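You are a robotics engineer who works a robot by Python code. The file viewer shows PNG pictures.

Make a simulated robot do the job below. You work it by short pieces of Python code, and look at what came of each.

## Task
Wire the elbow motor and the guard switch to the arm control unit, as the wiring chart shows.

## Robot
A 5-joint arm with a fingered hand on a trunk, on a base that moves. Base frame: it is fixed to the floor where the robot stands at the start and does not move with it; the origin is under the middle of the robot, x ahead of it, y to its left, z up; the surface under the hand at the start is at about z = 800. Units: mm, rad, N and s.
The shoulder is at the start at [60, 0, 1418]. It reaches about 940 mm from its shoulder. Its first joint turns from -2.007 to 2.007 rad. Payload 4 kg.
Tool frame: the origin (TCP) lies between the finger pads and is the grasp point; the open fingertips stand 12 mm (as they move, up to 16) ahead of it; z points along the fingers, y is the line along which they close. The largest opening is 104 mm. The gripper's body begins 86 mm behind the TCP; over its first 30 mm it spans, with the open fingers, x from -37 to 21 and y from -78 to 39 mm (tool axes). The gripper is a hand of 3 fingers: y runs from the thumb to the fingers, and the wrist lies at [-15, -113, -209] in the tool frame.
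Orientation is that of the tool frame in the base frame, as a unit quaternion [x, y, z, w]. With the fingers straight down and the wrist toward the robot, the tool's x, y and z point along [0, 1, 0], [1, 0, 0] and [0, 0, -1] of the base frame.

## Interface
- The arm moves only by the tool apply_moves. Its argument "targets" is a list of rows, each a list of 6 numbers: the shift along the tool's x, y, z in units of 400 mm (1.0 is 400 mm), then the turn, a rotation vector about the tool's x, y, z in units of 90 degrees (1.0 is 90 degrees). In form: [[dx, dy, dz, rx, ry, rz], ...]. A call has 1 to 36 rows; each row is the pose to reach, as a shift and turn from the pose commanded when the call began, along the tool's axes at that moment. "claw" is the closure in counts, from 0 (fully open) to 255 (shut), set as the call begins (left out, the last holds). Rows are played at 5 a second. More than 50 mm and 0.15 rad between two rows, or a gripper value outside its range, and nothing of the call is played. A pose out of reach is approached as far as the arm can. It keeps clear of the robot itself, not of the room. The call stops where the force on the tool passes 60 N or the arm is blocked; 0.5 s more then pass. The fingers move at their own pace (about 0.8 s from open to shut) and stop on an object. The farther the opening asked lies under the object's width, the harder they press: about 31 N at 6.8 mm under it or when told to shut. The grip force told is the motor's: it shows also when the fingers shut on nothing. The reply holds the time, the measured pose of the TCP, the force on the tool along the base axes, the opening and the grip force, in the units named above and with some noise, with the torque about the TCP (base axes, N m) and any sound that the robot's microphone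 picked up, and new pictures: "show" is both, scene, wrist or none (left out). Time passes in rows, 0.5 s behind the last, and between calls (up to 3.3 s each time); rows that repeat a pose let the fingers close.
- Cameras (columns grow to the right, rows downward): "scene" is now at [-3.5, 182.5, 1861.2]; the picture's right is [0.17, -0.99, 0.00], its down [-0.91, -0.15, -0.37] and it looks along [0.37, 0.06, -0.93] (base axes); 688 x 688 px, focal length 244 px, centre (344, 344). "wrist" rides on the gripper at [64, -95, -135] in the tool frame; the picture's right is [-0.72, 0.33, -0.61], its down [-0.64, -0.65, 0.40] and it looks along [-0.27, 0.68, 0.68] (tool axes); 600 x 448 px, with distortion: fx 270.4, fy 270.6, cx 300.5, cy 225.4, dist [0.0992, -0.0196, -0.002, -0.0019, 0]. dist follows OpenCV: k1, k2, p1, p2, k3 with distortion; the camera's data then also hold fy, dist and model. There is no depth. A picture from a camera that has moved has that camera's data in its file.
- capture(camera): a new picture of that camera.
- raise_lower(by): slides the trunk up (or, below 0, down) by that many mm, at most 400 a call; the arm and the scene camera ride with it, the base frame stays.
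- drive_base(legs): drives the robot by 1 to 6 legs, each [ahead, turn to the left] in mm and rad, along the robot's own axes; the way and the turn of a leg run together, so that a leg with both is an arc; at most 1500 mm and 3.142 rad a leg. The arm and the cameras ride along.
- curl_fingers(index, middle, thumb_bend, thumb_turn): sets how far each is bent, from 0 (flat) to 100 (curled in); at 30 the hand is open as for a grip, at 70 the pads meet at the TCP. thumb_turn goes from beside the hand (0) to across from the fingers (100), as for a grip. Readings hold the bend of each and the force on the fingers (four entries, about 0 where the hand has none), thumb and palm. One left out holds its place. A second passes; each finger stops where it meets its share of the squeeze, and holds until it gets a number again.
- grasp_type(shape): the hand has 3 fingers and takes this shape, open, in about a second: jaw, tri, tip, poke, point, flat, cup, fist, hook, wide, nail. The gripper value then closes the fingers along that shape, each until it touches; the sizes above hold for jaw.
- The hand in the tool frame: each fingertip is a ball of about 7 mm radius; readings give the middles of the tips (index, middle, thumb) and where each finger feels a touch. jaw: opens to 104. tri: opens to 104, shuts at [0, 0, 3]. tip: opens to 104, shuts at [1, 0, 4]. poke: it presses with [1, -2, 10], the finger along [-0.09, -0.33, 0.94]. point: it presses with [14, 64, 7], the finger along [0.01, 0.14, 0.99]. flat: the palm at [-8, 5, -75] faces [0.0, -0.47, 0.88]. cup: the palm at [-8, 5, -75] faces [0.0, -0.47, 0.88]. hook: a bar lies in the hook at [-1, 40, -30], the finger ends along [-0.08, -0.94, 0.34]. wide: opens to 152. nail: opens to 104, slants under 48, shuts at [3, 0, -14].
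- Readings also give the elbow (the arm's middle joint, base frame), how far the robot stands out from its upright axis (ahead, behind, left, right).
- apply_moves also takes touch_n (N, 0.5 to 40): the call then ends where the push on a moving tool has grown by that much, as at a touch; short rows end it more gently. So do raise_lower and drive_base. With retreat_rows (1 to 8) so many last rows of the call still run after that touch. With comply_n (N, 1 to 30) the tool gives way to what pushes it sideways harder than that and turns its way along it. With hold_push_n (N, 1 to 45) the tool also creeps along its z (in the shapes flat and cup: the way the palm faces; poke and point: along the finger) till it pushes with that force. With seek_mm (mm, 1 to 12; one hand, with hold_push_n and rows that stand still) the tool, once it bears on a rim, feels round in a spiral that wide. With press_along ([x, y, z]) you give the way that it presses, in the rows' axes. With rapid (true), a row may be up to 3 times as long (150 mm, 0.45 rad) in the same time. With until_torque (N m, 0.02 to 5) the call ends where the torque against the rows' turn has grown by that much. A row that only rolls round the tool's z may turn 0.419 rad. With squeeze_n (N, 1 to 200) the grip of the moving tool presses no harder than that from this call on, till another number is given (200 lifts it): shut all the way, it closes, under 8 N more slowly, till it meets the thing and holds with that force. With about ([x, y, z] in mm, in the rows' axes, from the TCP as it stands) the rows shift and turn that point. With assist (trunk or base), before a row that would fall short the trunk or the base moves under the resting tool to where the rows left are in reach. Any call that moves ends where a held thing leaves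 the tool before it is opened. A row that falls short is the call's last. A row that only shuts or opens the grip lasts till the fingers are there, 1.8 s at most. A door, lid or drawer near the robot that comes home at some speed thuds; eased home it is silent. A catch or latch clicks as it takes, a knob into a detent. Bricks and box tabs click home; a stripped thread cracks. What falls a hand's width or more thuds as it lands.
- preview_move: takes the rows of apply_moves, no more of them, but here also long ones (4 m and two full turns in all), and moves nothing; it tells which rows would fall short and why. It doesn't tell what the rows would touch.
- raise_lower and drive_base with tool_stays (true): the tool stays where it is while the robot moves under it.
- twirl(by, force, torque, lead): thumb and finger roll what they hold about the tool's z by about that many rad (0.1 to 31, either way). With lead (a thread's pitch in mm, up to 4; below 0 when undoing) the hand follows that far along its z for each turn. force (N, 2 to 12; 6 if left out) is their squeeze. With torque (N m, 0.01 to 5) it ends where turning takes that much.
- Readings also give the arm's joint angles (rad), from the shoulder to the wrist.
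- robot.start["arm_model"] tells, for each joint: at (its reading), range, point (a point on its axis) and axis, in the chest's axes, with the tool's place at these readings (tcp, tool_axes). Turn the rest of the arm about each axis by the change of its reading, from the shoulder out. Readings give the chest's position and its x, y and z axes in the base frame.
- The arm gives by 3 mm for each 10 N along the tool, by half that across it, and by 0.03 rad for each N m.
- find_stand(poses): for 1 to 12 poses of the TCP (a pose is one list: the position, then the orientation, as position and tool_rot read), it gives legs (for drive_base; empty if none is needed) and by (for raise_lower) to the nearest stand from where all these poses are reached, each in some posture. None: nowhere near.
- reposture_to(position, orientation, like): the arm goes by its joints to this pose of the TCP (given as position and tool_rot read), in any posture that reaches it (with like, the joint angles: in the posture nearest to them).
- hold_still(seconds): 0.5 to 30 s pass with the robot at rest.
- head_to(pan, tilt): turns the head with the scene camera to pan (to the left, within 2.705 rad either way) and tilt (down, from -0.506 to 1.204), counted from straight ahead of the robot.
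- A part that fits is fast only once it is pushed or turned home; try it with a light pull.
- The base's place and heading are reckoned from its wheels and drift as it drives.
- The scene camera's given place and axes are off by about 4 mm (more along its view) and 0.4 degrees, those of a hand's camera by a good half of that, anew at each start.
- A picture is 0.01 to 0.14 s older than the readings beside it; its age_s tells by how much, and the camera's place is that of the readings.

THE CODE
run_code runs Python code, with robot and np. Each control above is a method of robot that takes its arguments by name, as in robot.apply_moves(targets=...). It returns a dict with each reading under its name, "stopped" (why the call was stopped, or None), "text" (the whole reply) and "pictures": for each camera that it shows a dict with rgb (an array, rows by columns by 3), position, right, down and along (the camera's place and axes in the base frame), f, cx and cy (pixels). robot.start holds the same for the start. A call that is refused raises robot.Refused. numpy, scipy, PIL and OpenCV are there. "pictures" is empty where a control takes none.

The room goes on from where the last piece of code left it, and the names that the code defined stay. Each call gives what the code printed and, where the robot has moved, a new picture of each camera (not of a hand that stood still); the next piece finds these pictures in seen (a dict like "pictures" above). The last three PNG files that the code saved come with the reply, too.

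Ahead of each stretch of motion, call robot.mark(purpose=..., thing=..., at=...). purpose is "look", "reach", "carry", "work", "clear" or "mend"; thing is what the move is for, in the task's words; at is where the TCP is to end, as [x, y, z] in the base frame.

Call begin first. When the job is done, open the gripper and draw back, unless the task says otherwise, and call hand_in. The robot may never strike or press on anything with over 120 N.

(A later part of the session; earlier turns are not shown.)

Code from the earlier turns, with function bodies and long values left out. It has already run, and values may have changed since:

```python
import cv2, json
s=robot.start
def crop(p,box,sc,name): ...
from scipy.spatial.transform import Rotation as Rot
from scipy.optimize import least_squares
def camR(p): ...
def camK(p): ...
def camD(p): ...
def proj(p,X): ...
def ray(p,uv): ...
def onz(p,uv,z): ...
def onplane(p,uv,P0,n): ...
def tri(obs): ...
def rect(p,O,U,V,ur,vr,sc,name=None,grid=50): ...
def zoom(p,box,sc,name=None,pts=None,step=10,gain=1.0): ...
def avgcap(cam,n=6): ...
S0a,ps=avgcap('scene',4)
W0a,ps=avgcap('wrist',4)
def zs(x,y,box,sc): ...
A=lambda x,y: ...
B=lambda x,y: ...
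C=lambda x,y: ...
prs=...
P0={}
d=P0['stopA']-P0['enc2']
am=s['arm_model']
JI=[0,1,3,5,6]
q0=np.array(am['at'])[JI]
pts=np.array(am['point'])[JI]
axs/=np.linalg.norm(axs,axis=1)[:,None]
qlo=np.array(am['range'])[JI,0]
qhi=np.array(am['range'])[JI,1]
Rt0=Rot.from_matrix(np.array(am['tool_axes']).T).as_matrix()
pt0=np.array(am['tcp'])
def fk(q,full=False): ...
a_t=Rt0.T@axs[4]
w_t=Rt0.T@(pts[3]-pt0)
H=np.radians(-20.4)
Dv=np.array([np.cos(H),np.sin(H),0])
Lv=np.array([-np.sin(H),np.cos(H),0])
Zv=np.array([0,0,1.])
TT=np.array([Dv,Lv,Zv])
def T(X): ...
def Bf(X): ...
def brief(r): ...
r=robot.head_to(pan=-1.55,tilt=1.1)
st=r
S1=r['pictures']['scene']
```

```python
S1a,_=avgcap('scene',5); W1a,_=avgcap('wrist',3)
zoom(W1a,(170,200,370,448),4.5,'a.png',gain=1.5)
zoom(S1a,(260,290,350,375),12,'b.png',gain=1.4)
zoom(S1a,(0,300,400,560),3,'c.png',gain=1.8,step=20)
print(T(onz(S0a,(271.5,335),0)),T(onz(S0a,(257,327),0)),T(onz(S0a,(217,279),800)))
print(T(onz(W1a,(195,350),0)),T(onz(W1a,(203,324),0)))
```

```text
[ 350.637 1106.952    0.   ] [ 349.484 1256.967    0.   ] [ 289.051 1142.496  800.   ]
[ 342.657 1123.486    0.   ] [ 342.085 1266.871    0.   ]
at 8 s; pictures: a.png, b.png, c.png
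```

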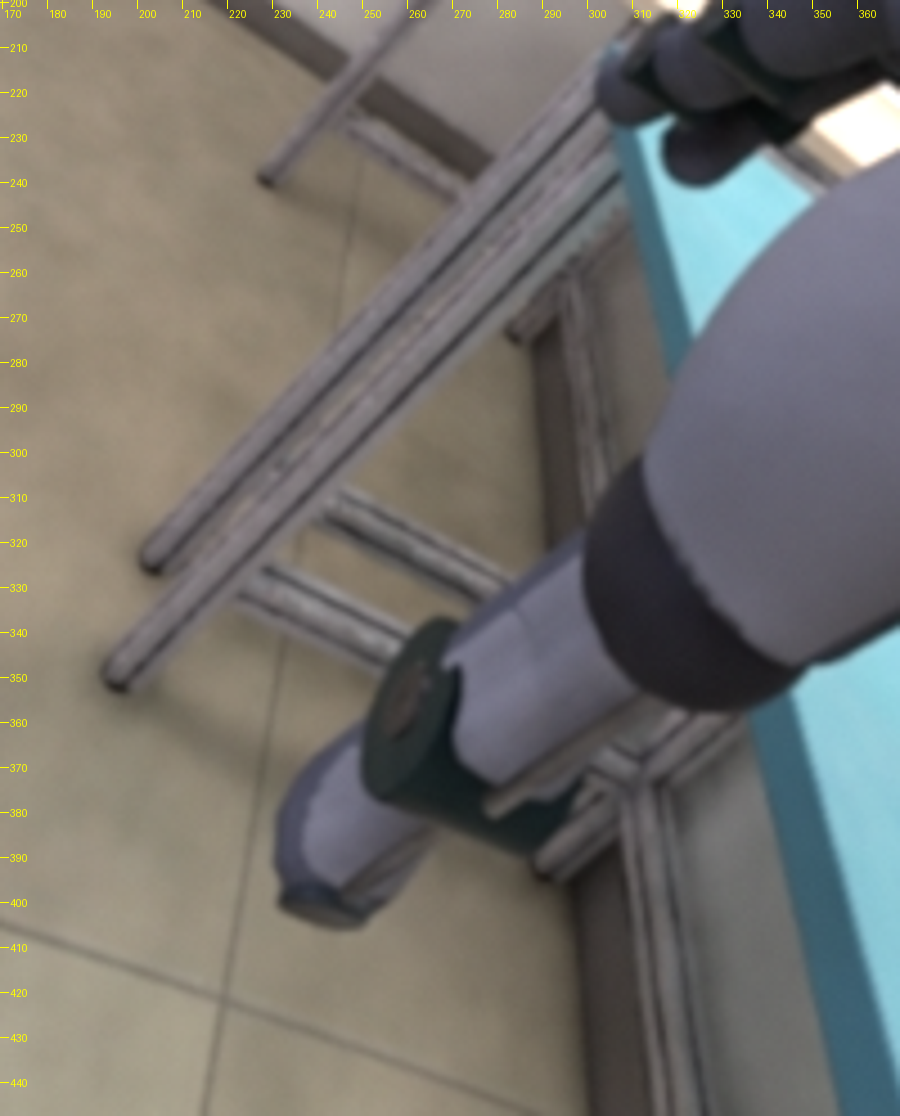

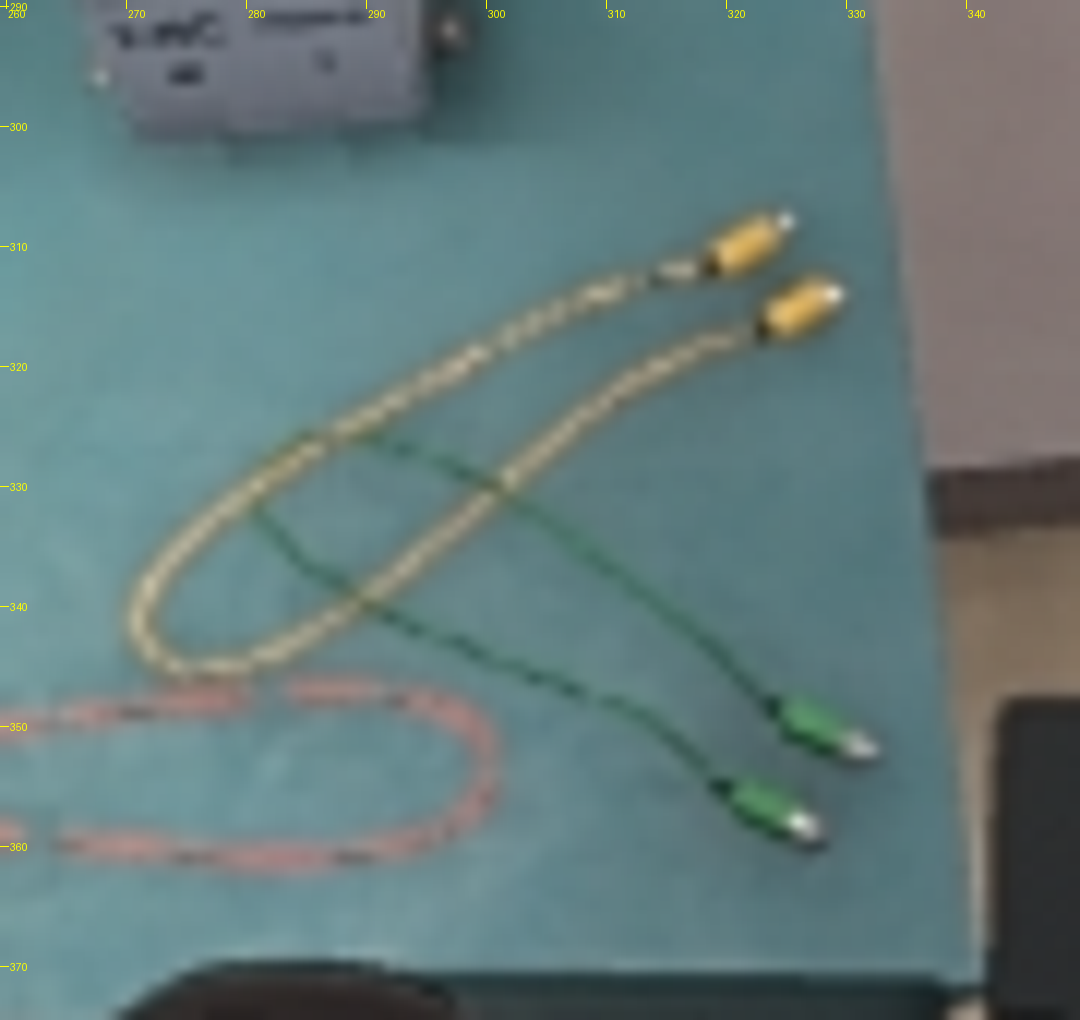

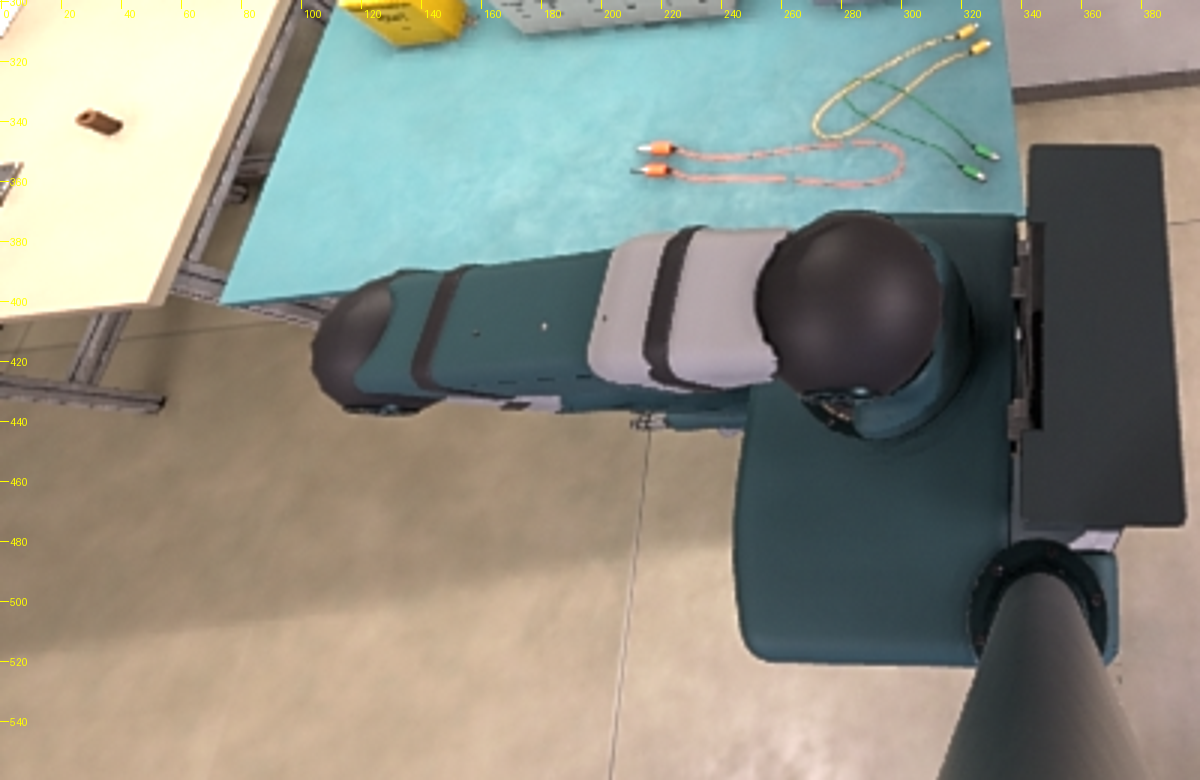

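```python
def pose(r): return np.array(r['position'],float),Rot.from_quat(r['tool_rot']).as_matrix()
def chest(r):
    return np.array(r['chest position'],float),Rot.from_matrix(np.array(r['chest axes'],float).T).as_matrix()
def shoulder(r):
    c,Rc=chest(r); return c+Rc@np.array([60.,0,0])
def qof(r): return np.array(r['joint angles'])[JI]
def fkw(q,r):
    c,Rc=chest(r); p,R=fk(q); return c+Rc@p,Rc@R
def ik(p,R,r,qi=None):
    qi=qof(r) if qi is None else qi
    def f(q):
        pp,RR=fkw(q,r); return np.r_[pp-p,200*Rot.from_matrix(RR@R.T).as_rotvec()]
    o=least_squares(f,np.clip(qi,qlo+1e-3,qhi-1e-3),bounds=(qlo,qhi)); return o.x,np.linalg.norm(o.fun[:3]),np.linalg.norm(o.fun[3:])/200
def hv(phi): return np.cos(phi)*Dv+np.sin(phi)*Lv      # table heading -> base vector
def gripR(phi,th,ga,m):
    e=hv(phi); z=np.sin(th)*e-np.cos(th)*Zv; y=m*np.cross(Zv,e)
    return Rot.from_rotvec(e*ga).as_matrix()@np.array([np.cross(y,z),y,z]).T
def perr(p,R,sh):
    W=p+R@w_t-sh; a=R@a_t; return (W[0]*a[1]-W[1]*a[0])/np.hypot(W[0],W[1])
from scipy.optimize import brentq
def fixR(p,R,sh,axis=None):
    # least turn that makes the pose reachable for the 5-joint arm
    for _ in range(6):
        W=p+R@w_t-sh; n=np.cross(Zv,W); n/=np.linalg.norm(n); a=R@a_t
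        ax=np.cross(a,n) if axis is None else axis; ax=ax/np.linalg.norm(ax)
        g=(perr(p,Rot.from_rotvec(ax*1e-4).as_matrix()@R,sh)-perr(p,R,sh))/1e-4
        R=Rot.from_rotvec(ax*np.clip(-perr(p,R,sh)/g,-.4,.4)).as_matrix()@R
    return R
def torows(path,pc,Rc):
    return [list(np.r_[Rc.T@(p-pc)/400,Rot.from_matrix(Rc.T@R).as_rotvec()/(np.pi/2)]) for p,R in path]
def resample(dense,vmax=42,wmax=0.125,ease=True,nmin=2):
    d=[0]+[max(np.linalg.norm(b[0]-a[0])/vmax,Rot.from_matrix(a[1].T@b[1]).magnitude()/wmax) for a,b in zip(dense,dense[1:])]
    S=np.cumsum(d); n=max(nmin,int(np.ceil(S[-1]+(1.6 if ease else 0))))
    w=np.ones(n)
    if ease and n>=4: w[0]=.5; w[-1]=.3; w[-2]=.65
    u=np.cumsum(w)/w.sum()*S[-1]; out=[]
    for x in u:
        i=min(max(np.searchsorted(S,x),1),len(S)-1); t=np.clip((x-S[i-1])/max(S[i]-S[i-1],1e-9),0,1); a,b=dense[i-1],dense[i]
        out.append((a[0]+t*(b[0]-a[0]),a[1]@Rot.from_rotvec(t*Rot.from_matrix(a[1].T@b[1]).as_rotvec()).as_matrix()))
    return out
for nm,a,b in [('far',(318.7,311.7),(325,307.8)),('near',(323,317),(329,314)),('g1',(324,348.5),(332.3,352)),('g2',(319.5,355),(327.8,359))]:
    a=T(onz(S1a,a,808)); b=T(onz(S1a,b,808)); print(nm,a,b,np.degrees(np.arctan2(*(b-a)[[1,0]])),np.linalg.norm(b-a))
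sh=shoulder(st); print(T(sh))
yc=onz(S1a,(321.3,310.1),808); phi=np.radians(-60)
pre=yc+Zv*75-hv(phi)*15
th=brentq(lambda t:perr(pre,gripR(phi,t,0,1),sh),0,1.2); print(np.degrees(th),T(pre))
Rpre=gripR(phi,th,0,1); qg,e1,e2=ik(pre,Rpre,st,np.array([1.5,2,1,-1,0.])); print(qg,e1,e2,qof(st))
qs=qof(st); dense=[fkw(qs+(qg-qs)*t,st) for t in np.linspace(0,1,100)]
print(np.array([T(d[0]) for d in dense[::10]]))
```

```text
far [627.642  48.814 808.   ] [648.63  14.34 808.  ] -58.66683889230461 40.360261430596836
near [592.397  28.899 808.   ] [607.424  -3.33  808.   ] -65.00194408206877 35.560697790273025
g1 [411.871  37.014 808.   ] [388.935  -1.045 808.   ] -121.07406358410893 44.43613345295813
g2 [379.969  60.777 808.   ] [355.001  23.256 808.   ] -123.64062024497946 45.06883077132455
[  13.359  100.902 1417.699]
30.144072818752417 [628.699  47.654 883.   ]
[ 1.504  1.504  1.367 -0.538 -0.768] 0.00042281222754478776 9.392884366756034e-06 [-0.038  1.684  2.327 -2.009  0.054]
[[ 23.185 386.76  955.288]
 [ 77.009 407.736 926.954]
 [138.442 420.63  902.815]
 [206.266 423.034 883.177]
 [278.539 412.762 868.289]
 [352.649 388.057 858.339]
 [425.433 347.787 853.452]
 [493.341 291.595 853.687]
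 [552.644 220.017 859.039]
 [599.668 134.525 869.437]]
at 8 s; pictures: none, as the robot has not moved
```

```python
Rref=None
def Aframe(psi,pit):
    h=np.array([np.cos(psi),np.sin(psi),0]); a=np.cos(pit)*h-np.sin(pit)*Zv; n=np.cross(Zv,h); return np.array([a,n,np.cross(a,n)]).T
At=np.array([a_t,[1,0,0],np.cross(a_t,[1,0,0])]).T; At=Rot.from_matrix(At).as_matrix()
def par(p,R,sh):
    W=p+R@w_t-sh; psi=np.arctan2(W[1],W[0]); a=R@a_t; h=np.array([np.cos(psi),np.sin(psi),0])
    pit=np.arctan2(-a[2],a@h); M=Aframe(psi,pit).T@R@At
    if pit<-1.5: pit+=2*np.pi
    return np.array([psi,np.hypot(W[0],W[1]),p[2],pit,np.arctan2(M[2,1],M[1,1])])
def unpar(v,sh):
    psi,rho,z,pit,ro=v; R=Aframe(psi,pit)@Rot.from_rotvec([ro,0,0]).as_matrix()@At.T
    p=sh+rho*np.array([np.cos(psi),np.sin(psi),0])-R@w_t; p[2]=z; return p,R
def swing(a,b,sh,n=60,hump=0,zpow=1):
    va,vb=par(*a,sh),par(*b,sh); vb[0]=va[0]+(vb[0]-va[0]+np.pi)%(2*np.pi)-np.pi; out=[]
    for t in np.linspace(0,1,n):
        v=va+(vb-va)*t; v[2]=va[2]+(vb[2]-va[2])*t**zpow+hump*np.sin(np.pi*t); out.append(unpar(v,sh))
    return out
LOG=[]
def short(r):
    p,R=pose(r)
    print('t',r['time_s'],'stop:',r['stopped'],'| T',T(p),'F(T)',T(r['ft_force']),'tq',T(r['ft_torque']),'| w',r['grip_width'],'gf',r['grip_force'],r['finger forces'],'q',qof(r),'zc',r['chest position'][2])
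    ex=[l for l in r['text'].split('\n') if l.split(':')[0] not in ('time_s','position','tool_rot','ft_force','ft_torque','grip_width','grip_force','shape','bend','finger forces','joint angles','elbow','trunk travel left (down, up)','robot x, y, heading','stands out','chest position','chest axes','head pan, tilt','stops so far')]
    print('   ',' / '.join(ex))
def play(path,check=True,**kw):
    global cmd,st
    rows=torows(path,*cmd)
    if check:
        pv=robot.preview_move(targets=rows)['text']
        if check=='only': print(pv); return
    r=robot.apply_moves(targets=rows,**kw); st=r; LOG.append(r); short(r)
    cmd=pose(r) if 'commanded pose is now the measured' in r['text'] else path[-1]
    p,R=pose(r); print('    err to aim (T)',T(p-path[-1][0]),'rot',T(Rot.from_matrix(R@path[-1][1].T).as_rotvec()))
    return r
cmd=pose(st)
path=resample(swing(cmd,(pre,Rpre),sh,zpow=2)); print(len(path)); print(T(np.array([p for p,R in path[::3]])))
print(robot.preview_move(targets=torows(path,*cmd))['text'])
```

```text
21
[[ 39.168 398.252 955.612]
 [158.347 433.351 951.918]
 [282.225 423.288 944.03 ]
 [396.801 375.332 933.114]
 [493.642 297.761 919.906]
 [568.132 198.71  904.908]
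 [618.073  85.429 888.464]]
every row is in reach
fingertips at the last pose, as now bent (base frame): [[662.0, -164.0, 878.0], [665.0, -179.0, 886.0], [547.0, -188.0, 882.0]]
at 8 s; pictures: scene, wrist
```

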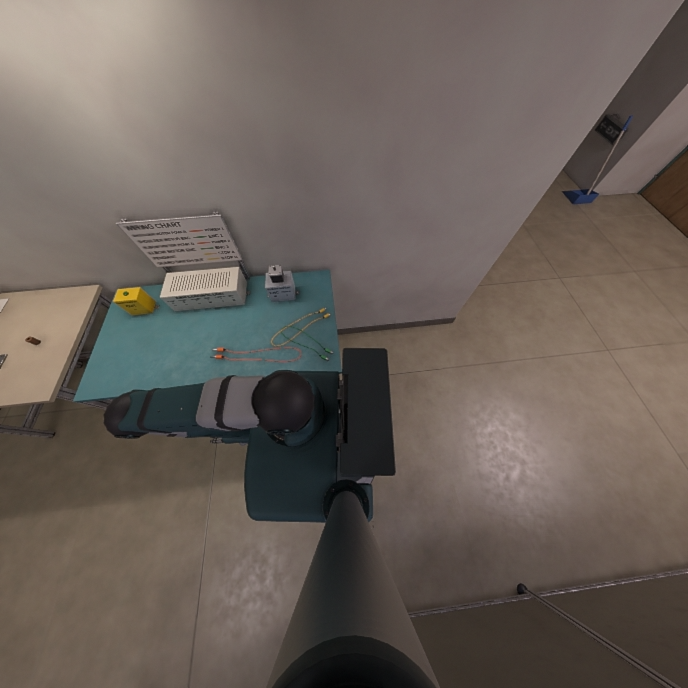

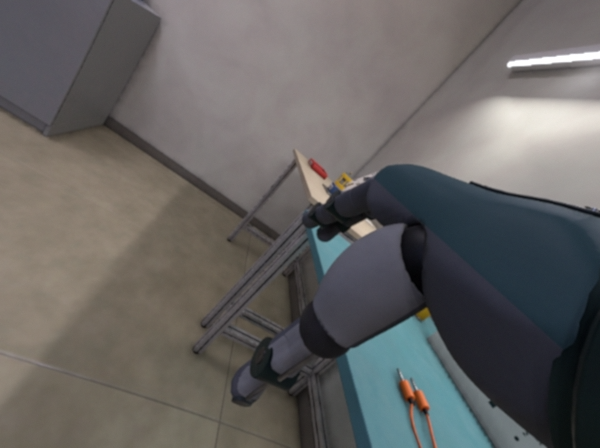

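```python
robot.mark(purpose='reach',thing='yellow lead, first plug',at=list(np.round(pre)))
r=play(path,claw=150); print(r['stands out'])
Y1,_=avgcap('wrist',5); stY1=st
print(proj(Y1,yc))
u,v=proj(Y1,yc)[0].astype(int)
zoom(Y1,(u-70,v-60,u+70,v+70),7,'a.png',gain=1.2)
```

```text
t 12.7 stop: None | T [628.084  44.205 883.6  ] F(T) [ 0.142  0.479 -0.5  ] tq [-0.006 -0.013  0.02 ] | w 42.1 gf 0.1 [0.0, 0.1, 0.0, 0.0, 0.0, 0.0] q [ 1.51   1.503  1.365 -0.536 -0.771] zc 1417.7
    fingertips: [[5.0, 28.1, 3.9], [-11.2, 28.2, 3.5], [0.3, -28.5, 2.8]] / joints allow a turn about the tool's z of: [0.0, 0.0]
    err to aim (T) [-0.616 -3.448  0.6  ] rot [-0.004 -0.    -0.004]
[286.0, 286.0, 326.0, 670.0]
[[210.671 280.495]]
at 13 s; pictures: scene, wrist, a.png
```

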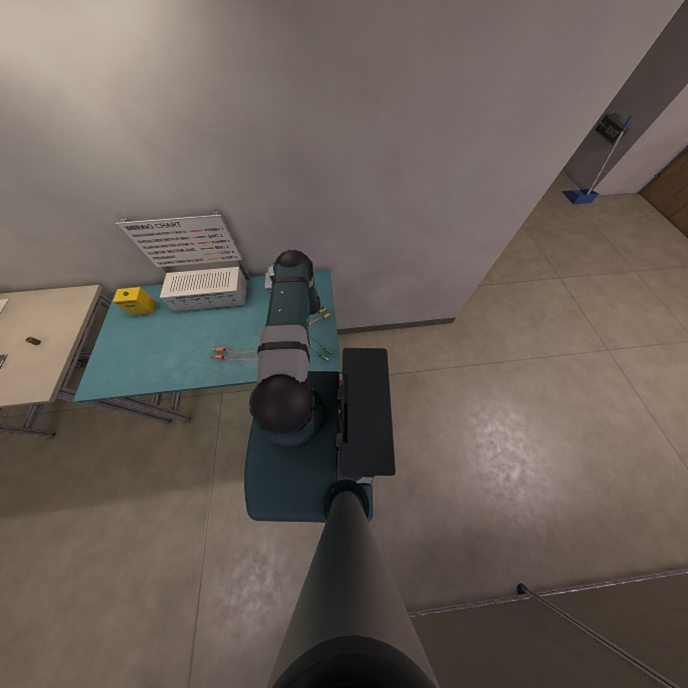

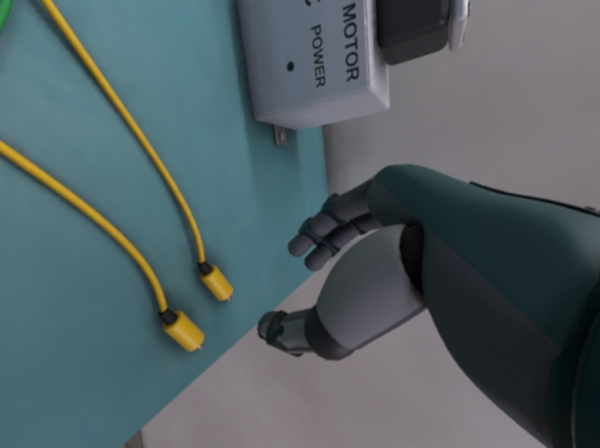

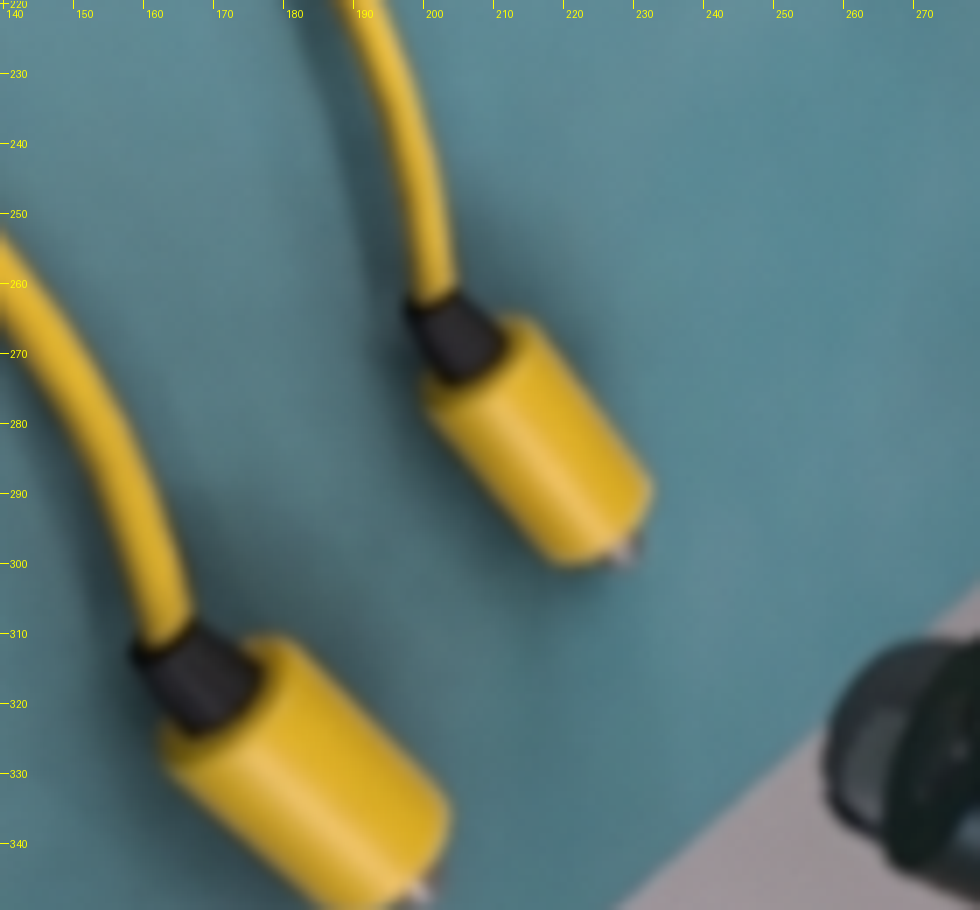

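```python
from scipy.spatial import ConvexHull
def colmap(p,col):
    a=np.asarray(p['rgb'],float); R_,G_,B_=a[...,0],a[...,1],a[...,2]
    if col=='y': return ((R_+G_)/2-B_)/(a.sum(2)/3+25)
    if col=='o': return (R_-(G_+B_)/2)/(a.sum(2)/3+25)
    if col=='g': return (G_-(R_+B_)/2)/(a.sum(2)/3+25)
def contour(p,col,seed,thr,rad=45,up=4):
    m=colmap(p,col); u,v=int(seed[0]),int(seed[1]); x0,y0=max(u-rad,0),max(v-rad,0)
    sub=cv2.resize(m[y0:v+rad,x0:u+rad].astype(np.float32),None,fx=up,fy=up,interpolation=cv2.INTER_CUBIC)
    n,lab=cv2.connectedComponents((sub>thr).astype(np.uint8)); k=lab[int((seed[1]-y0)*up),int((seed[0]-x0)*up)]
    c=max(cv2.findContours((lab==k).astype(np.uint8),cv2.RETR_EXTERNAL,cv2.CHAIN_APPROX_NONE)[0],key=len)[:,0,:].astype(float)
    return ((c+.5)/up-.5+[x0,y0])[::3]
def frame_e(e,up=Zv):
    l=np.cross(up,e); l/=np.linalg.norm(l); return np.array([e,l,np.cross(e,l)]).T
def cylpts(F,e,r,s0,s1,n=48):
    M=frame_e(e); t=np.linspace(0,2*np.pi,n,endpoint=False); ring=r*(np.outer(np.cos(t),M[:,1])+np.outer(np.sin(t),M[:,2]))
    return np.r_[F+e*s0+ring,F+e*s1+ring]
def hulldist(q,pts):
    h=ConvexHull(q); return (pts@h.equations[:,:2].T+h.equations[:,2]).max(1)
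def hullline(q,n=6):
    h=ConvexHull(q); V=q[h.vertices]; return np.concatenate([np.linspace(a,b,max(2,int(np.linalg.norm(a-b)/1.5))) for a,b in zip(V,np.roll(V,-1,0))])
def fit_lying(p,pts,F0,phi0,r=None,Lb=None,zt=800):
    def un(x): 
        rr=x[3] if r is None else r; LL=x[4] if Lb is None else Lb
        return np.array([x[0],x[1],zt+rr]),hv(x[2]),rr,LL
    def f(x):
        F,e,rr,LL=un(x); return np.r_[hulldist(proj(p,cylpts(F,e,rr,-LL,0)),pts),1e-3*(x[3:]-[8,28])]
    o=least_squares(f,[F0[0],F0[1],phi0,r or 8,Lb or 28],loss='cauchy',f_scale=.4,x_scale=[1,1,.05,1,1]); 
    return un(o.x),o.x[2],np.median(np.abs(o.fun))
m=colmap(Y1,'y'); print(m[283,215],m[283,240],m[290,205])
show=[]; yl={}
for nm,seed in [('far',(217,284)),('near',(185,333))]:
    pts_=contour(Y1,'y',seed,0.3); c0=onz(Y1,seed,808)
    (F,e,rr,LL),ph,res=fit_lying(Y1,pts_,c0+hv(phi)*14,phi); print(nm,T(F),np.degrees(ph),rr,LL,res); yl[nm]=(F,e,rr,LL,ph)
    show+=list(hullline(proj(Y1,cylpts(F,e,rr,-LL,0))))+list(proj(Y1,[F+e*k for k in (0,4,8,12)]))
zoom(Y1,(150,250,250,360),9,'a.png',pts=show,gain=1.2)
X,rs=tri([(W0a,B(939,988)),(Y1,(290,66.3))]); print(T(X),rs)
```

```text
0.5942947702060223 -0.21113445378151258 -0.1717557251908398
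far [649.015  18.686 807.124] -60.39817798668074 7.123731611934076 25.552683248584295 0.14923513600974658
near [613.851  -2.074 807.148] -60.19059649911761 7.1478130382458085 26.090363073663095 0.16151912233942767
[737.416 207.438 846.994] [array([ 0. , -0.1]), array([-0.2,  0.2])]
at 13 s; pictures: a.png
```

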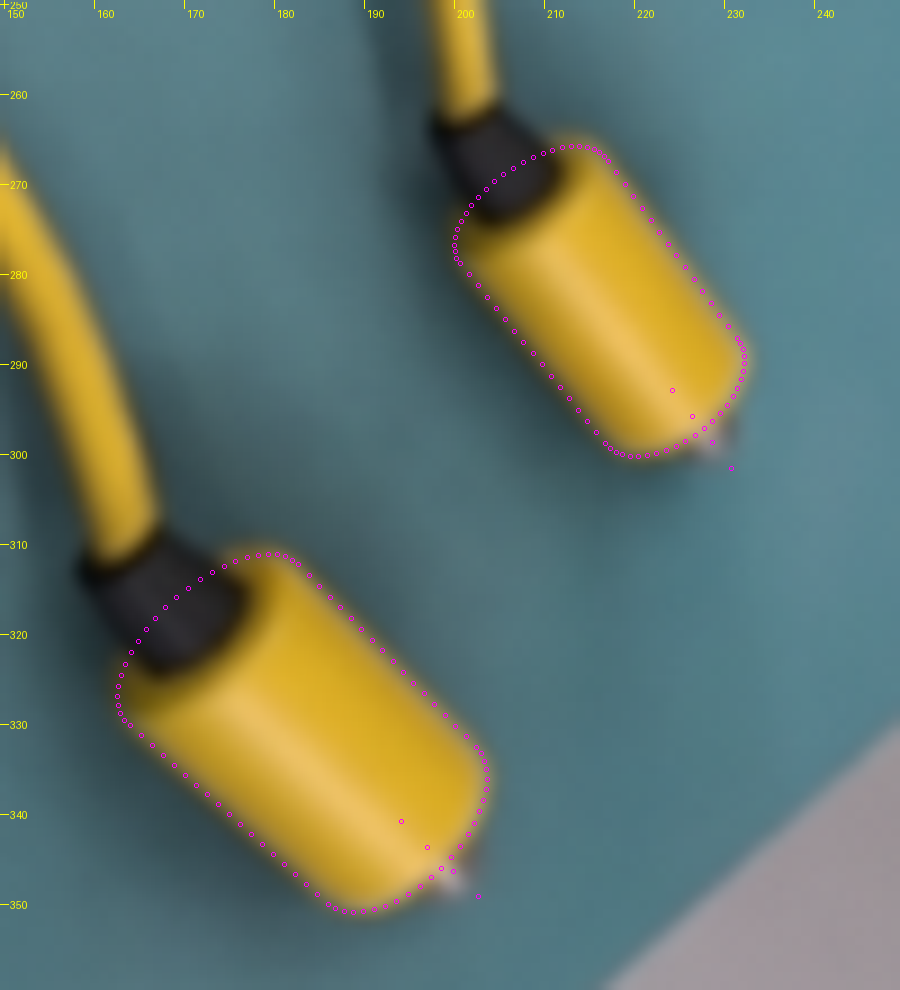

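```python
def camintool(p,r):
    P,R=pose(r); return R.T@(p['position']-P),camR(p)@R
CT=[camintool(W0a,s),camintool(Y1,stY1)]
for c,M in CT: print(c,M.ravel())
def tips(r):
    P,R=pose(r); return P+np.array(r['fingertips'])@R.T
def ballline(p,c,rad):
    d=c-p['position']; d/=np.linalg.norm(d); M=frame_e(d); t=np.linspace(0,2*np.pi,30); return proj(p,c+rad*(np.outer(np.cos(t),M[:,1])+np.outer(np.sin(t),M[:,2])))
sh_=np.concatenate([ballline(Y1,c,7) for c in tips(stY1)])
zoom(Y1,(245,190,385,370),6,'a.png',pts=sh_,gain=1.8)
sh_=np.concatenate([ballline(W0a,c,7) for c in tips(s)])
zoom(W0a,(220,170,400,420),4.5,'b.png',pts=sh_,gain=1.8)
```

```text
[  63.773  -94.44  -136.673] [-0.721  0.328 -0.611 -0.64  -0.652  0.405 -0.265  0.683  0.68 ]
[  62.219  -93.256 -134.614] [-0.72   0.325 -0.613 -0.639 -0.653  0.405 -0.269  0.684  0.679]
at 13 s; pictures: a.png, b.png
```

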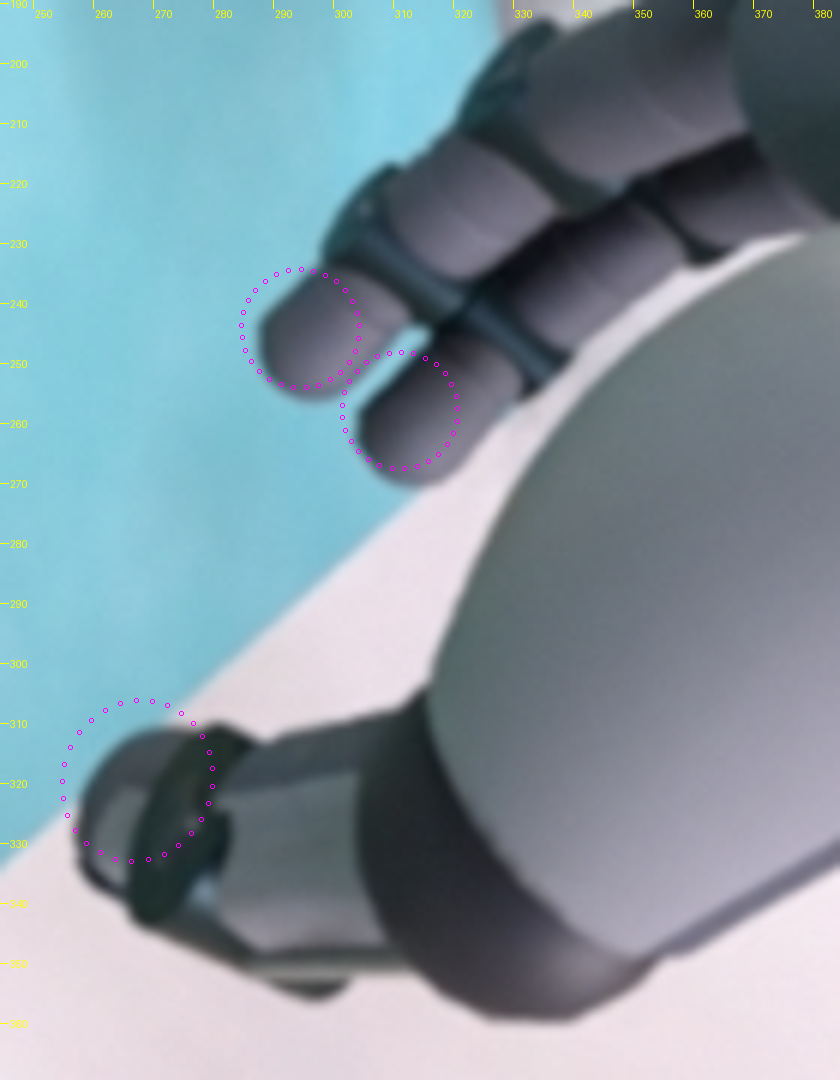

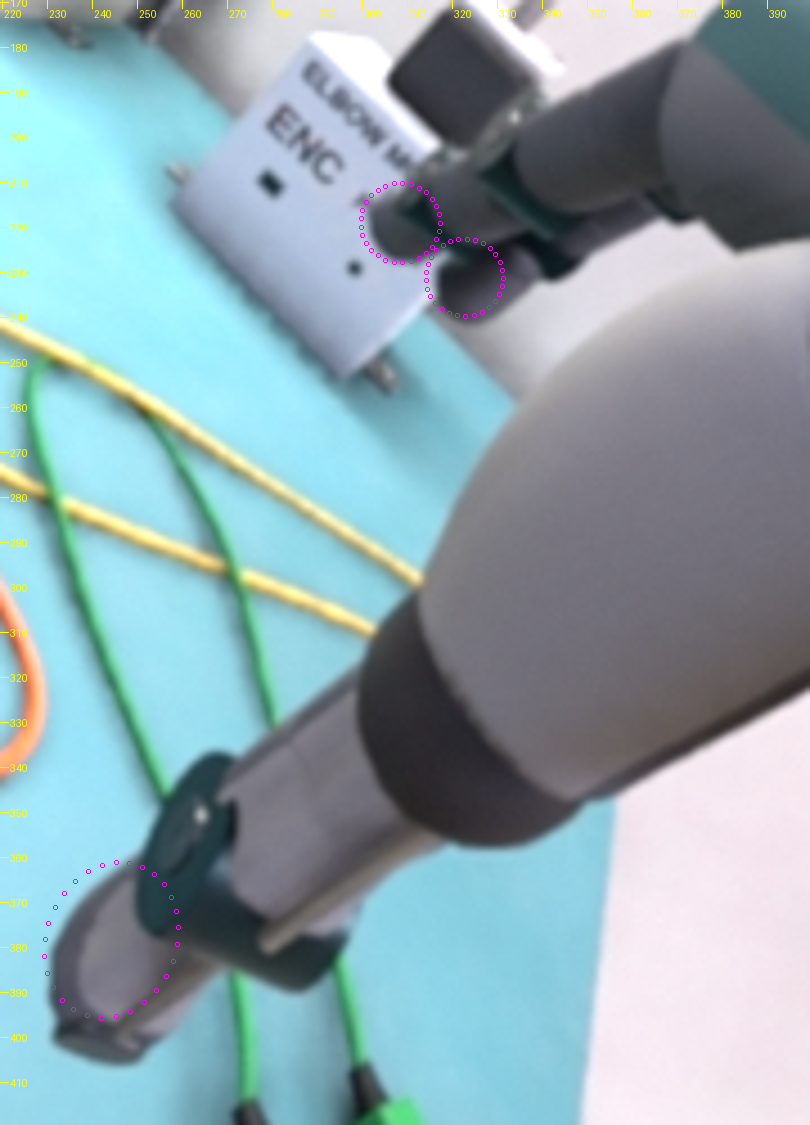

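```python
rs=[robot.capture(camera='wrist') for _ in range(6)]
print(rs[0].keys()); print(rs[0]['text'])
for r_ in rs: print(r_.get('position'),r_.get('tool_rot'),r_['pictures']['wrist']['position'],r_['pictures']['wrist']['along'],r_['pictures']['wrist']['age_s'])
for p_,r_ in [(W0a,s),(Y1,stY1)]:
    P,R=fkw(qof(r_),r_); print(R.T@(p_['position']-P),(camR(p_)@R).ravel())
print(np.std(np.asarray(rs[0]['pictures']['wrist']['rgb'],float)-np.asarray(rs[1]['pictures']['wrist']['rgb'],float)))
```

```text
dict_keys(['stopped', 'text', 'taken', 'pictures'])
taken
None None [492.4 -72.6 968.5] [ 0.767 -0.456 -0.451] 0.047
None None [492.4 -72.6 968.5] [ 0.767 -0.456 -0.451] 0.047
None None [492.4 -72.6 968.5] [ 0.767 -0.456 -0.451] 0.047
None None [492.4 -72.6 968.5] [ 0.767 -0.456 -0.451] 0.047
None None [492.4 -72.6 968.5] [ 0.767 -0.456 -0.451] 0.047
None None [492.4 -72.6 968.5] [ 0.767 -0.456 -0.451] 0.047
[  63.953  -95.498 -135.072] [-0.72   0.329 -0.612 -0.641 -0.653  0.404 -0.267  0.683  0.68 ]
[  63.627  -94.184 -135.211] [-0.719  0.326 -0.613 -0.641 -0.653  0.404 -0.269  0.683  0.679]
4.39990181023961
at 13 s; pictures: none, as the robot has not moved
```

```python
cT=np.array([63.8,-94.8,-135.1]); MT=Rot.from_matrix([camR(p_)@fkw(qof(r_),r_)[1] for p_,r_ in [(W0a,s),(Y1,stY1)]]).mean().as_matrix()
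def toolof(p):
    R=camR(p).T@MT; return p['position']-R@cT,R
def toolcam(p):
    q=dict(p); q['position']=cT.copy(); q['right'],q['down'],q['along']=MT; return q
print(T(toolof(Y1)[0]),T(pose(stY1)[0]),T(fkw(qof(stY1),stY1)[0]))
print(proj(toolcam(Y1),stY1['fingertips']),proj(toolcam(Y1),s['fingertips']))
sh_=np.concatenate([ballline(toolcam(Y1),np.array(c),7) for c in stY1['fingertips']])
zoom(Y1,(250,220,340,350),9,'a.png',pts=sh_,gain=1.8)
```

```text
[630.351  43.64  884.146] [628.084  44.205 883.6  ] [629.677  43.469 883.766]
[[296.895 244.254]
 [313.252 257.738]
 [270.525 318.407]] [[309.386 217.609]
 [323.61  229.784]
 [245.812 376.467]]
at 13 s; pictures: a.png
```

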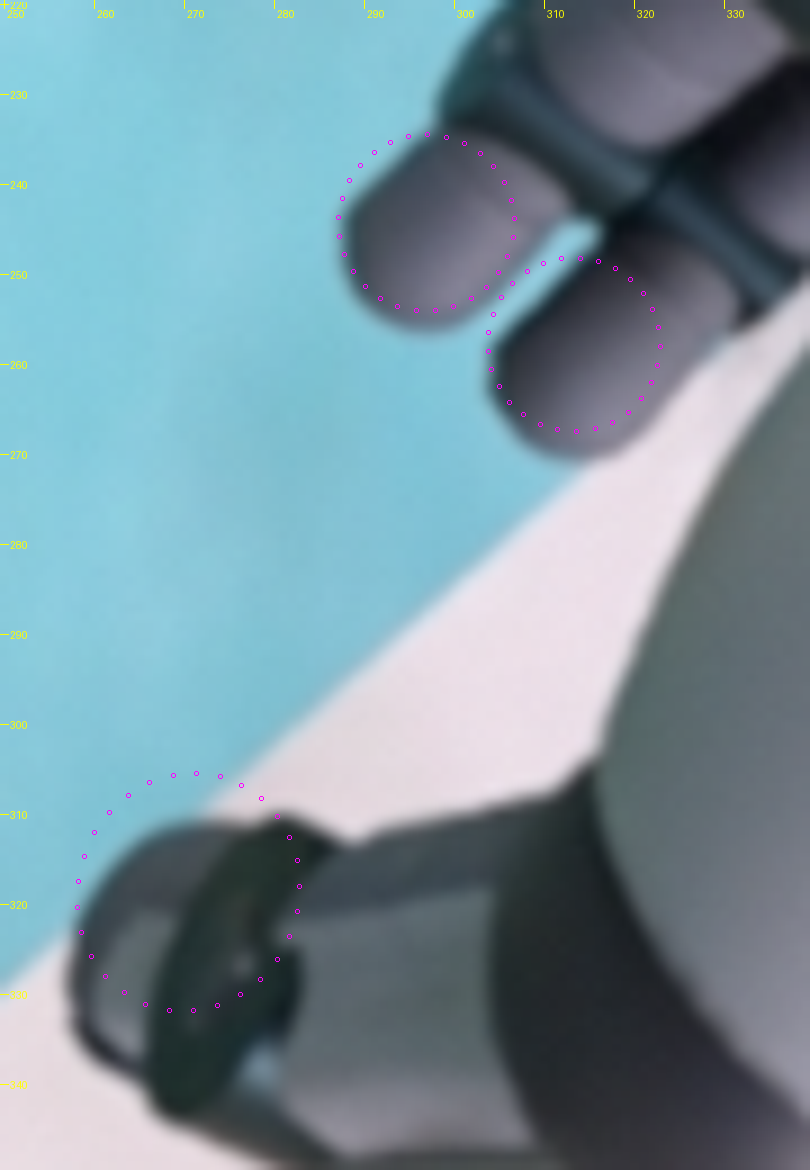

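```python
dC=-1.9*MT[1]; dM=np.zeros(3)      # camera correction in the tool frame
def corr(p):
    P,R=toolof(p); q=dict(p); q['tool']=(P,R); q['position']=P+R@(cT+dC)
    q['right'],q['down'],q['along']=(MT@Rot.from_rotvec(dM).as_matrix().T)@R.T; return q
def tcam(p):
    q=dict(p); q['position']=cT+dC; q['right'],q['down'],q['along']=MT@Rot.from_rotvec(dM).as_matrix().T; return q
def look(n=4):
    global cur
    p,_=avgcap('wrist',n); cur=toolof(p); return p
def line(a,b,sh,n=20,axis=None):
    out=[]
    for t in np.linspace(0,1,n):
        p=a[0]+t*(b[0]-a[0]); R=a[1]@Rot.from_rotvec(t*Rot.from_matrix(a[1].T@b[1]).as_rotvec()).as_matrix()
        out.append((p,fixR(p,R,sh,axis) if t>0 else R))
    return out
def claw(w): return int(round(255*(1-w/103.5)))
Y1c=corr(Y1); pts_=contour(Y1c,'y',(217,284),0.3)
(F,e,rr,LL),ph,res=fit_lying(Y1c,pts_,yl['far'][0],phi); print(T(F),np.degrees(ph),rr,LL)
cmd=toolof(Y1); sh=shoulder(st)
th=np.radians(17); ctr=F-e*15.5
def grip_pose(ctr,th,m,ph0,sh,h,back=4.5):
    R=gripR(ph0,th,0,m)
    for _ in range(3):
        eh=np.cross(m*R[:,1],Zv); p=ctr-eh*back; p[2]=h; R=fixR(p,R,sh,Zv)
    return p,R,np.arctan2(eh@Lv,eh@Dv)
pg,Rg,phh=grip_pose(ctr,th,1,ph,sh,813); print(T(pg),np.degrees(phh))
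mid=(pg+Zv*30,Rg); end=(pg+Zv*8,Rg)
path=resample(line(cmd,mid,sh,axis=Zv)+line(mid,end,sh,axis=Zv)[1:],vmax=20,wmax=.08)
robot.mark(purpose='reach',thing='yellow lead, first plug',at=list(np.round(pg)))
r=play(path,claw=claw(30)); Y2=look(); stY2=st; print(T(cur[0]-end[0]))
Y2c=corr(Y2)
zoom(Y2c,(230,200,370,340),7,'a.png',pts=hullline(proj(Y2c,cylpts(F,e,rr,-LL,0))),gain=1.3)
```

```text
[649.425  20.526 807.126] -60.39817619266126 7.1257612266563015 25.559952235318743
[640.546  38.334 813.   ] -74.24364169014423
t 14.5 stop: None | T [640.92  38.95 820.5 ] F(T) [-0.222  0.024 -0.8  ] tq [-0.003  0.009  0.03 ] | w 28.2 gf 0.0 [0.0, 0.0, 0.0, 0.1, 0.0, 0.0] q [ 1.534  1.705  1.03  -0.297 -0.468] zc 1417.7
    fingertips: [[6.0, 21.8, 4.0], [-10.5, 21.5, 4.4], [0.4, -23.1, 3.5]] / joints allow a turn about the tool's z of: [0.0, 0.0]
    err to aim (T) [ 0.374  0.616 -0.5  ] rot [ 0.002 -0.003  0.   ]
[-1.     1.968  0.153]
at 15 s; pictures: scene, wrist, a.png
```

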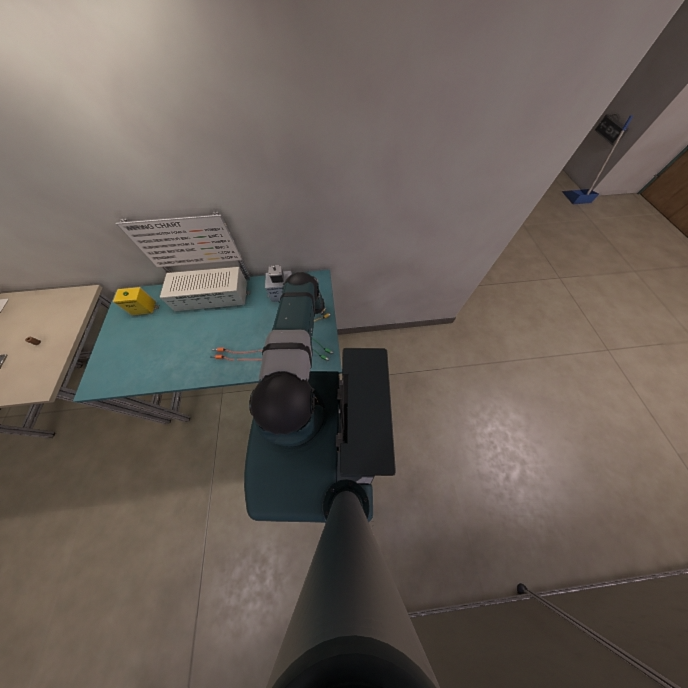

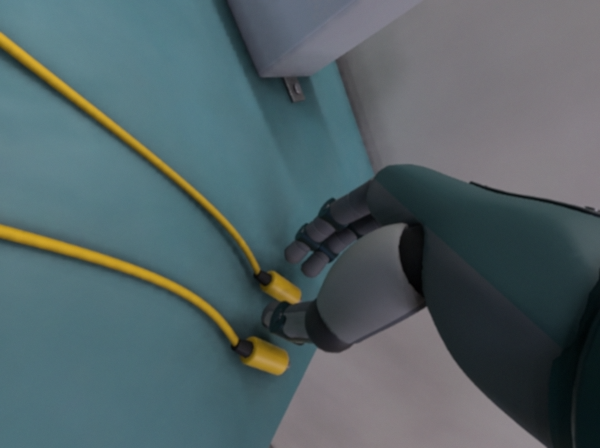

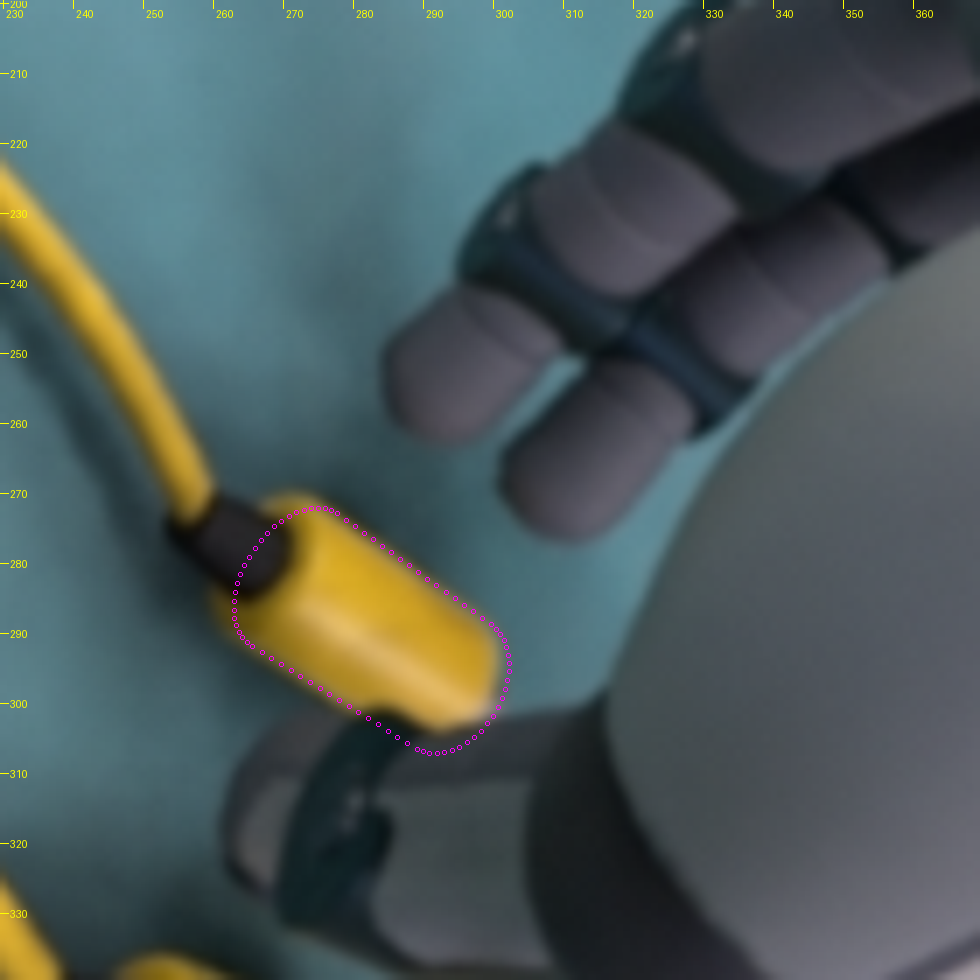

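```python
print(seen['wrist']['position'],Y2['position'],robot.capture(camera='wrist')['pictures']['wrist']['position'])
print(T(fkw(qof(st),st)[0]),T(pose(st)[0]),T(toolof(Y2)[0]),T(end[0]))
def fuse(p,r,c=None):
    L_=[toolof(p),pose(r),fkw(qof(r),r)]+([c] if c is not None else [])
    return np.mean([a for a,b in L_],0),Rot.from_matrix([b for a,b in L_]).mean().as_matrix()
def at(p,PR):
    P,R=PR; q=dict(p); q['tool']=(P,R); q['position']=P+R@(cT+dC)
    q['right'],q['down'],q['along']=(MT@Rot.from_rotvec(dM).as_matrix().T)@R.T; return q
Y1c=at(Y1,fuse(Y1,stY1)); Y2c=at(Y2,fuse(Y2,stY2,end))
# joint fit of both plugs in both views with free table height
obs=[(Y1c,contour(Y1c,'y',(217,284),.25),0),(Y1c,contour(Y1c,'y',(185,333),.25),1),(Y2c,contour(Y2c,'y',(282,287),.25),0),(Y2c,contour(Y2c,'y',(268,357),.25),1)]
def f(x):
    out=[]
    for p,pts_,k in obs:
        F_=np.array([x[3*k],x[3*k+1],x[6]+x[7]]); out.append(hulldist(proj(p,cylpts(F_,hv(x[3*k+2]),x[7],-x[8],0)),pts_))
    return np.concatenate(out)
x0=np.r_[F[:2],ph,yl['near'][0][:2],ph,800,7.2,26]
o=least_squares(f,x0,loss='cauchy',f_scale=.4,x_scale=[1,1,.05,1,1,.05,1,1,1]); x=o.x; print(x,np.median(np.abs(o.fun)))
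for p,pts_,k in obs:
    (F_,e_,r_,L_),ph_,res=fit_lying(p,pts_,[F,yl['near'][0]][k],ph); print(k,T(F_),np.degrees(ph_),r_,L_,res)
```

```text
[527.  -77.1 931.4] [527.  -77.1 931.4] [527.  -77.1 931.4]
[639.557  39.063 820.113] [640.92  38.95 820.5 ] [639.547  40.302 821.153] [640.546  38.334 821.   ]
[ 617.12  -209.167   -1.061  576.045 -216.5     -1.055  796.598    7.42    26.61 ] 0.267910583949984
0 [647.979  20.771 807.247] -60.447790185777095 7.246949052632846 25.776989153716542 0.16684466868362158
1 [612.976  -0.037 807.24 ] -60.22457085445782 7.239805217451493 26.260794182608464 0.15684498385697054
0 [647.815  21.763 807.359] -61.209649317460446 7.358898566530631 25.490041257921636 0.22482201967534365
1 [612.933   0.509 807.171] -60.98678162961701 7.171236123833872 26.300217598813514 0.2908026260022325
at 15 s; pictures: none, as the robot has not moved
```

```python
F=Bf([648.2,20.8,807.2]); e=hv(np.radians(-60.7))
pg,Rg,phh=grip_pose(F-e*15.5,th,1,ph,sh,813); print(T(pg))
path=[(np.r_[pg[:2],z],Rg) for z in (818,815.5,813.5,811.5,809.5,807.5)]+[(np.r_[pg[:2],808.5],Rg)]
r=play(path,touch_n=2,retreat_rows=1); Y3=look(); stY3=st
print(T(fkw(qof(st),st)[0]),T(pose(st)[0]),T(toolof(Y3)[0]))
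Y3c=at(Y3,fuse(Y3,st))
zoom(Y3c,(240,210,350,320),9,'a.png',pts=hullline(proj(Y3c,cylpts(F,e,7.25,-26,0))),gain=1.3)
```

```text
[639.391  38.648 813.   ]
t 16.1 stop: None | T [637.47   39.907 814.8  ] F(T) [ 0.316  0.011 -0.5  ] tq [-0.031 -0.033  0.   ] | w 30.6 gf 0.1 [0.1, 0.0, 0.1, 0.0, 0.0, 0.1] q [ 1.534  1.721  1.016 -0.297 -0.468] zc 1417.7
    fingertips: [[5.3, 21.9, 2.7], [-10.5, 21.5, 4.4], [0.4, -23.1, 3.5]] / joints allow a turn about the tool's z of: [0.0, 0.0] / a touch in row 4; it went on from row 7
    err to aim (T) [-1.921  1.26   6.3  ] rot [ 0.002 -0.003 -0.   ]
[637.174  39.289 814.231] [637.47   39.907 814.8  ] [638.129  39.363 816.352]
at 16 s; pictures: scene, wrist, a.png
```

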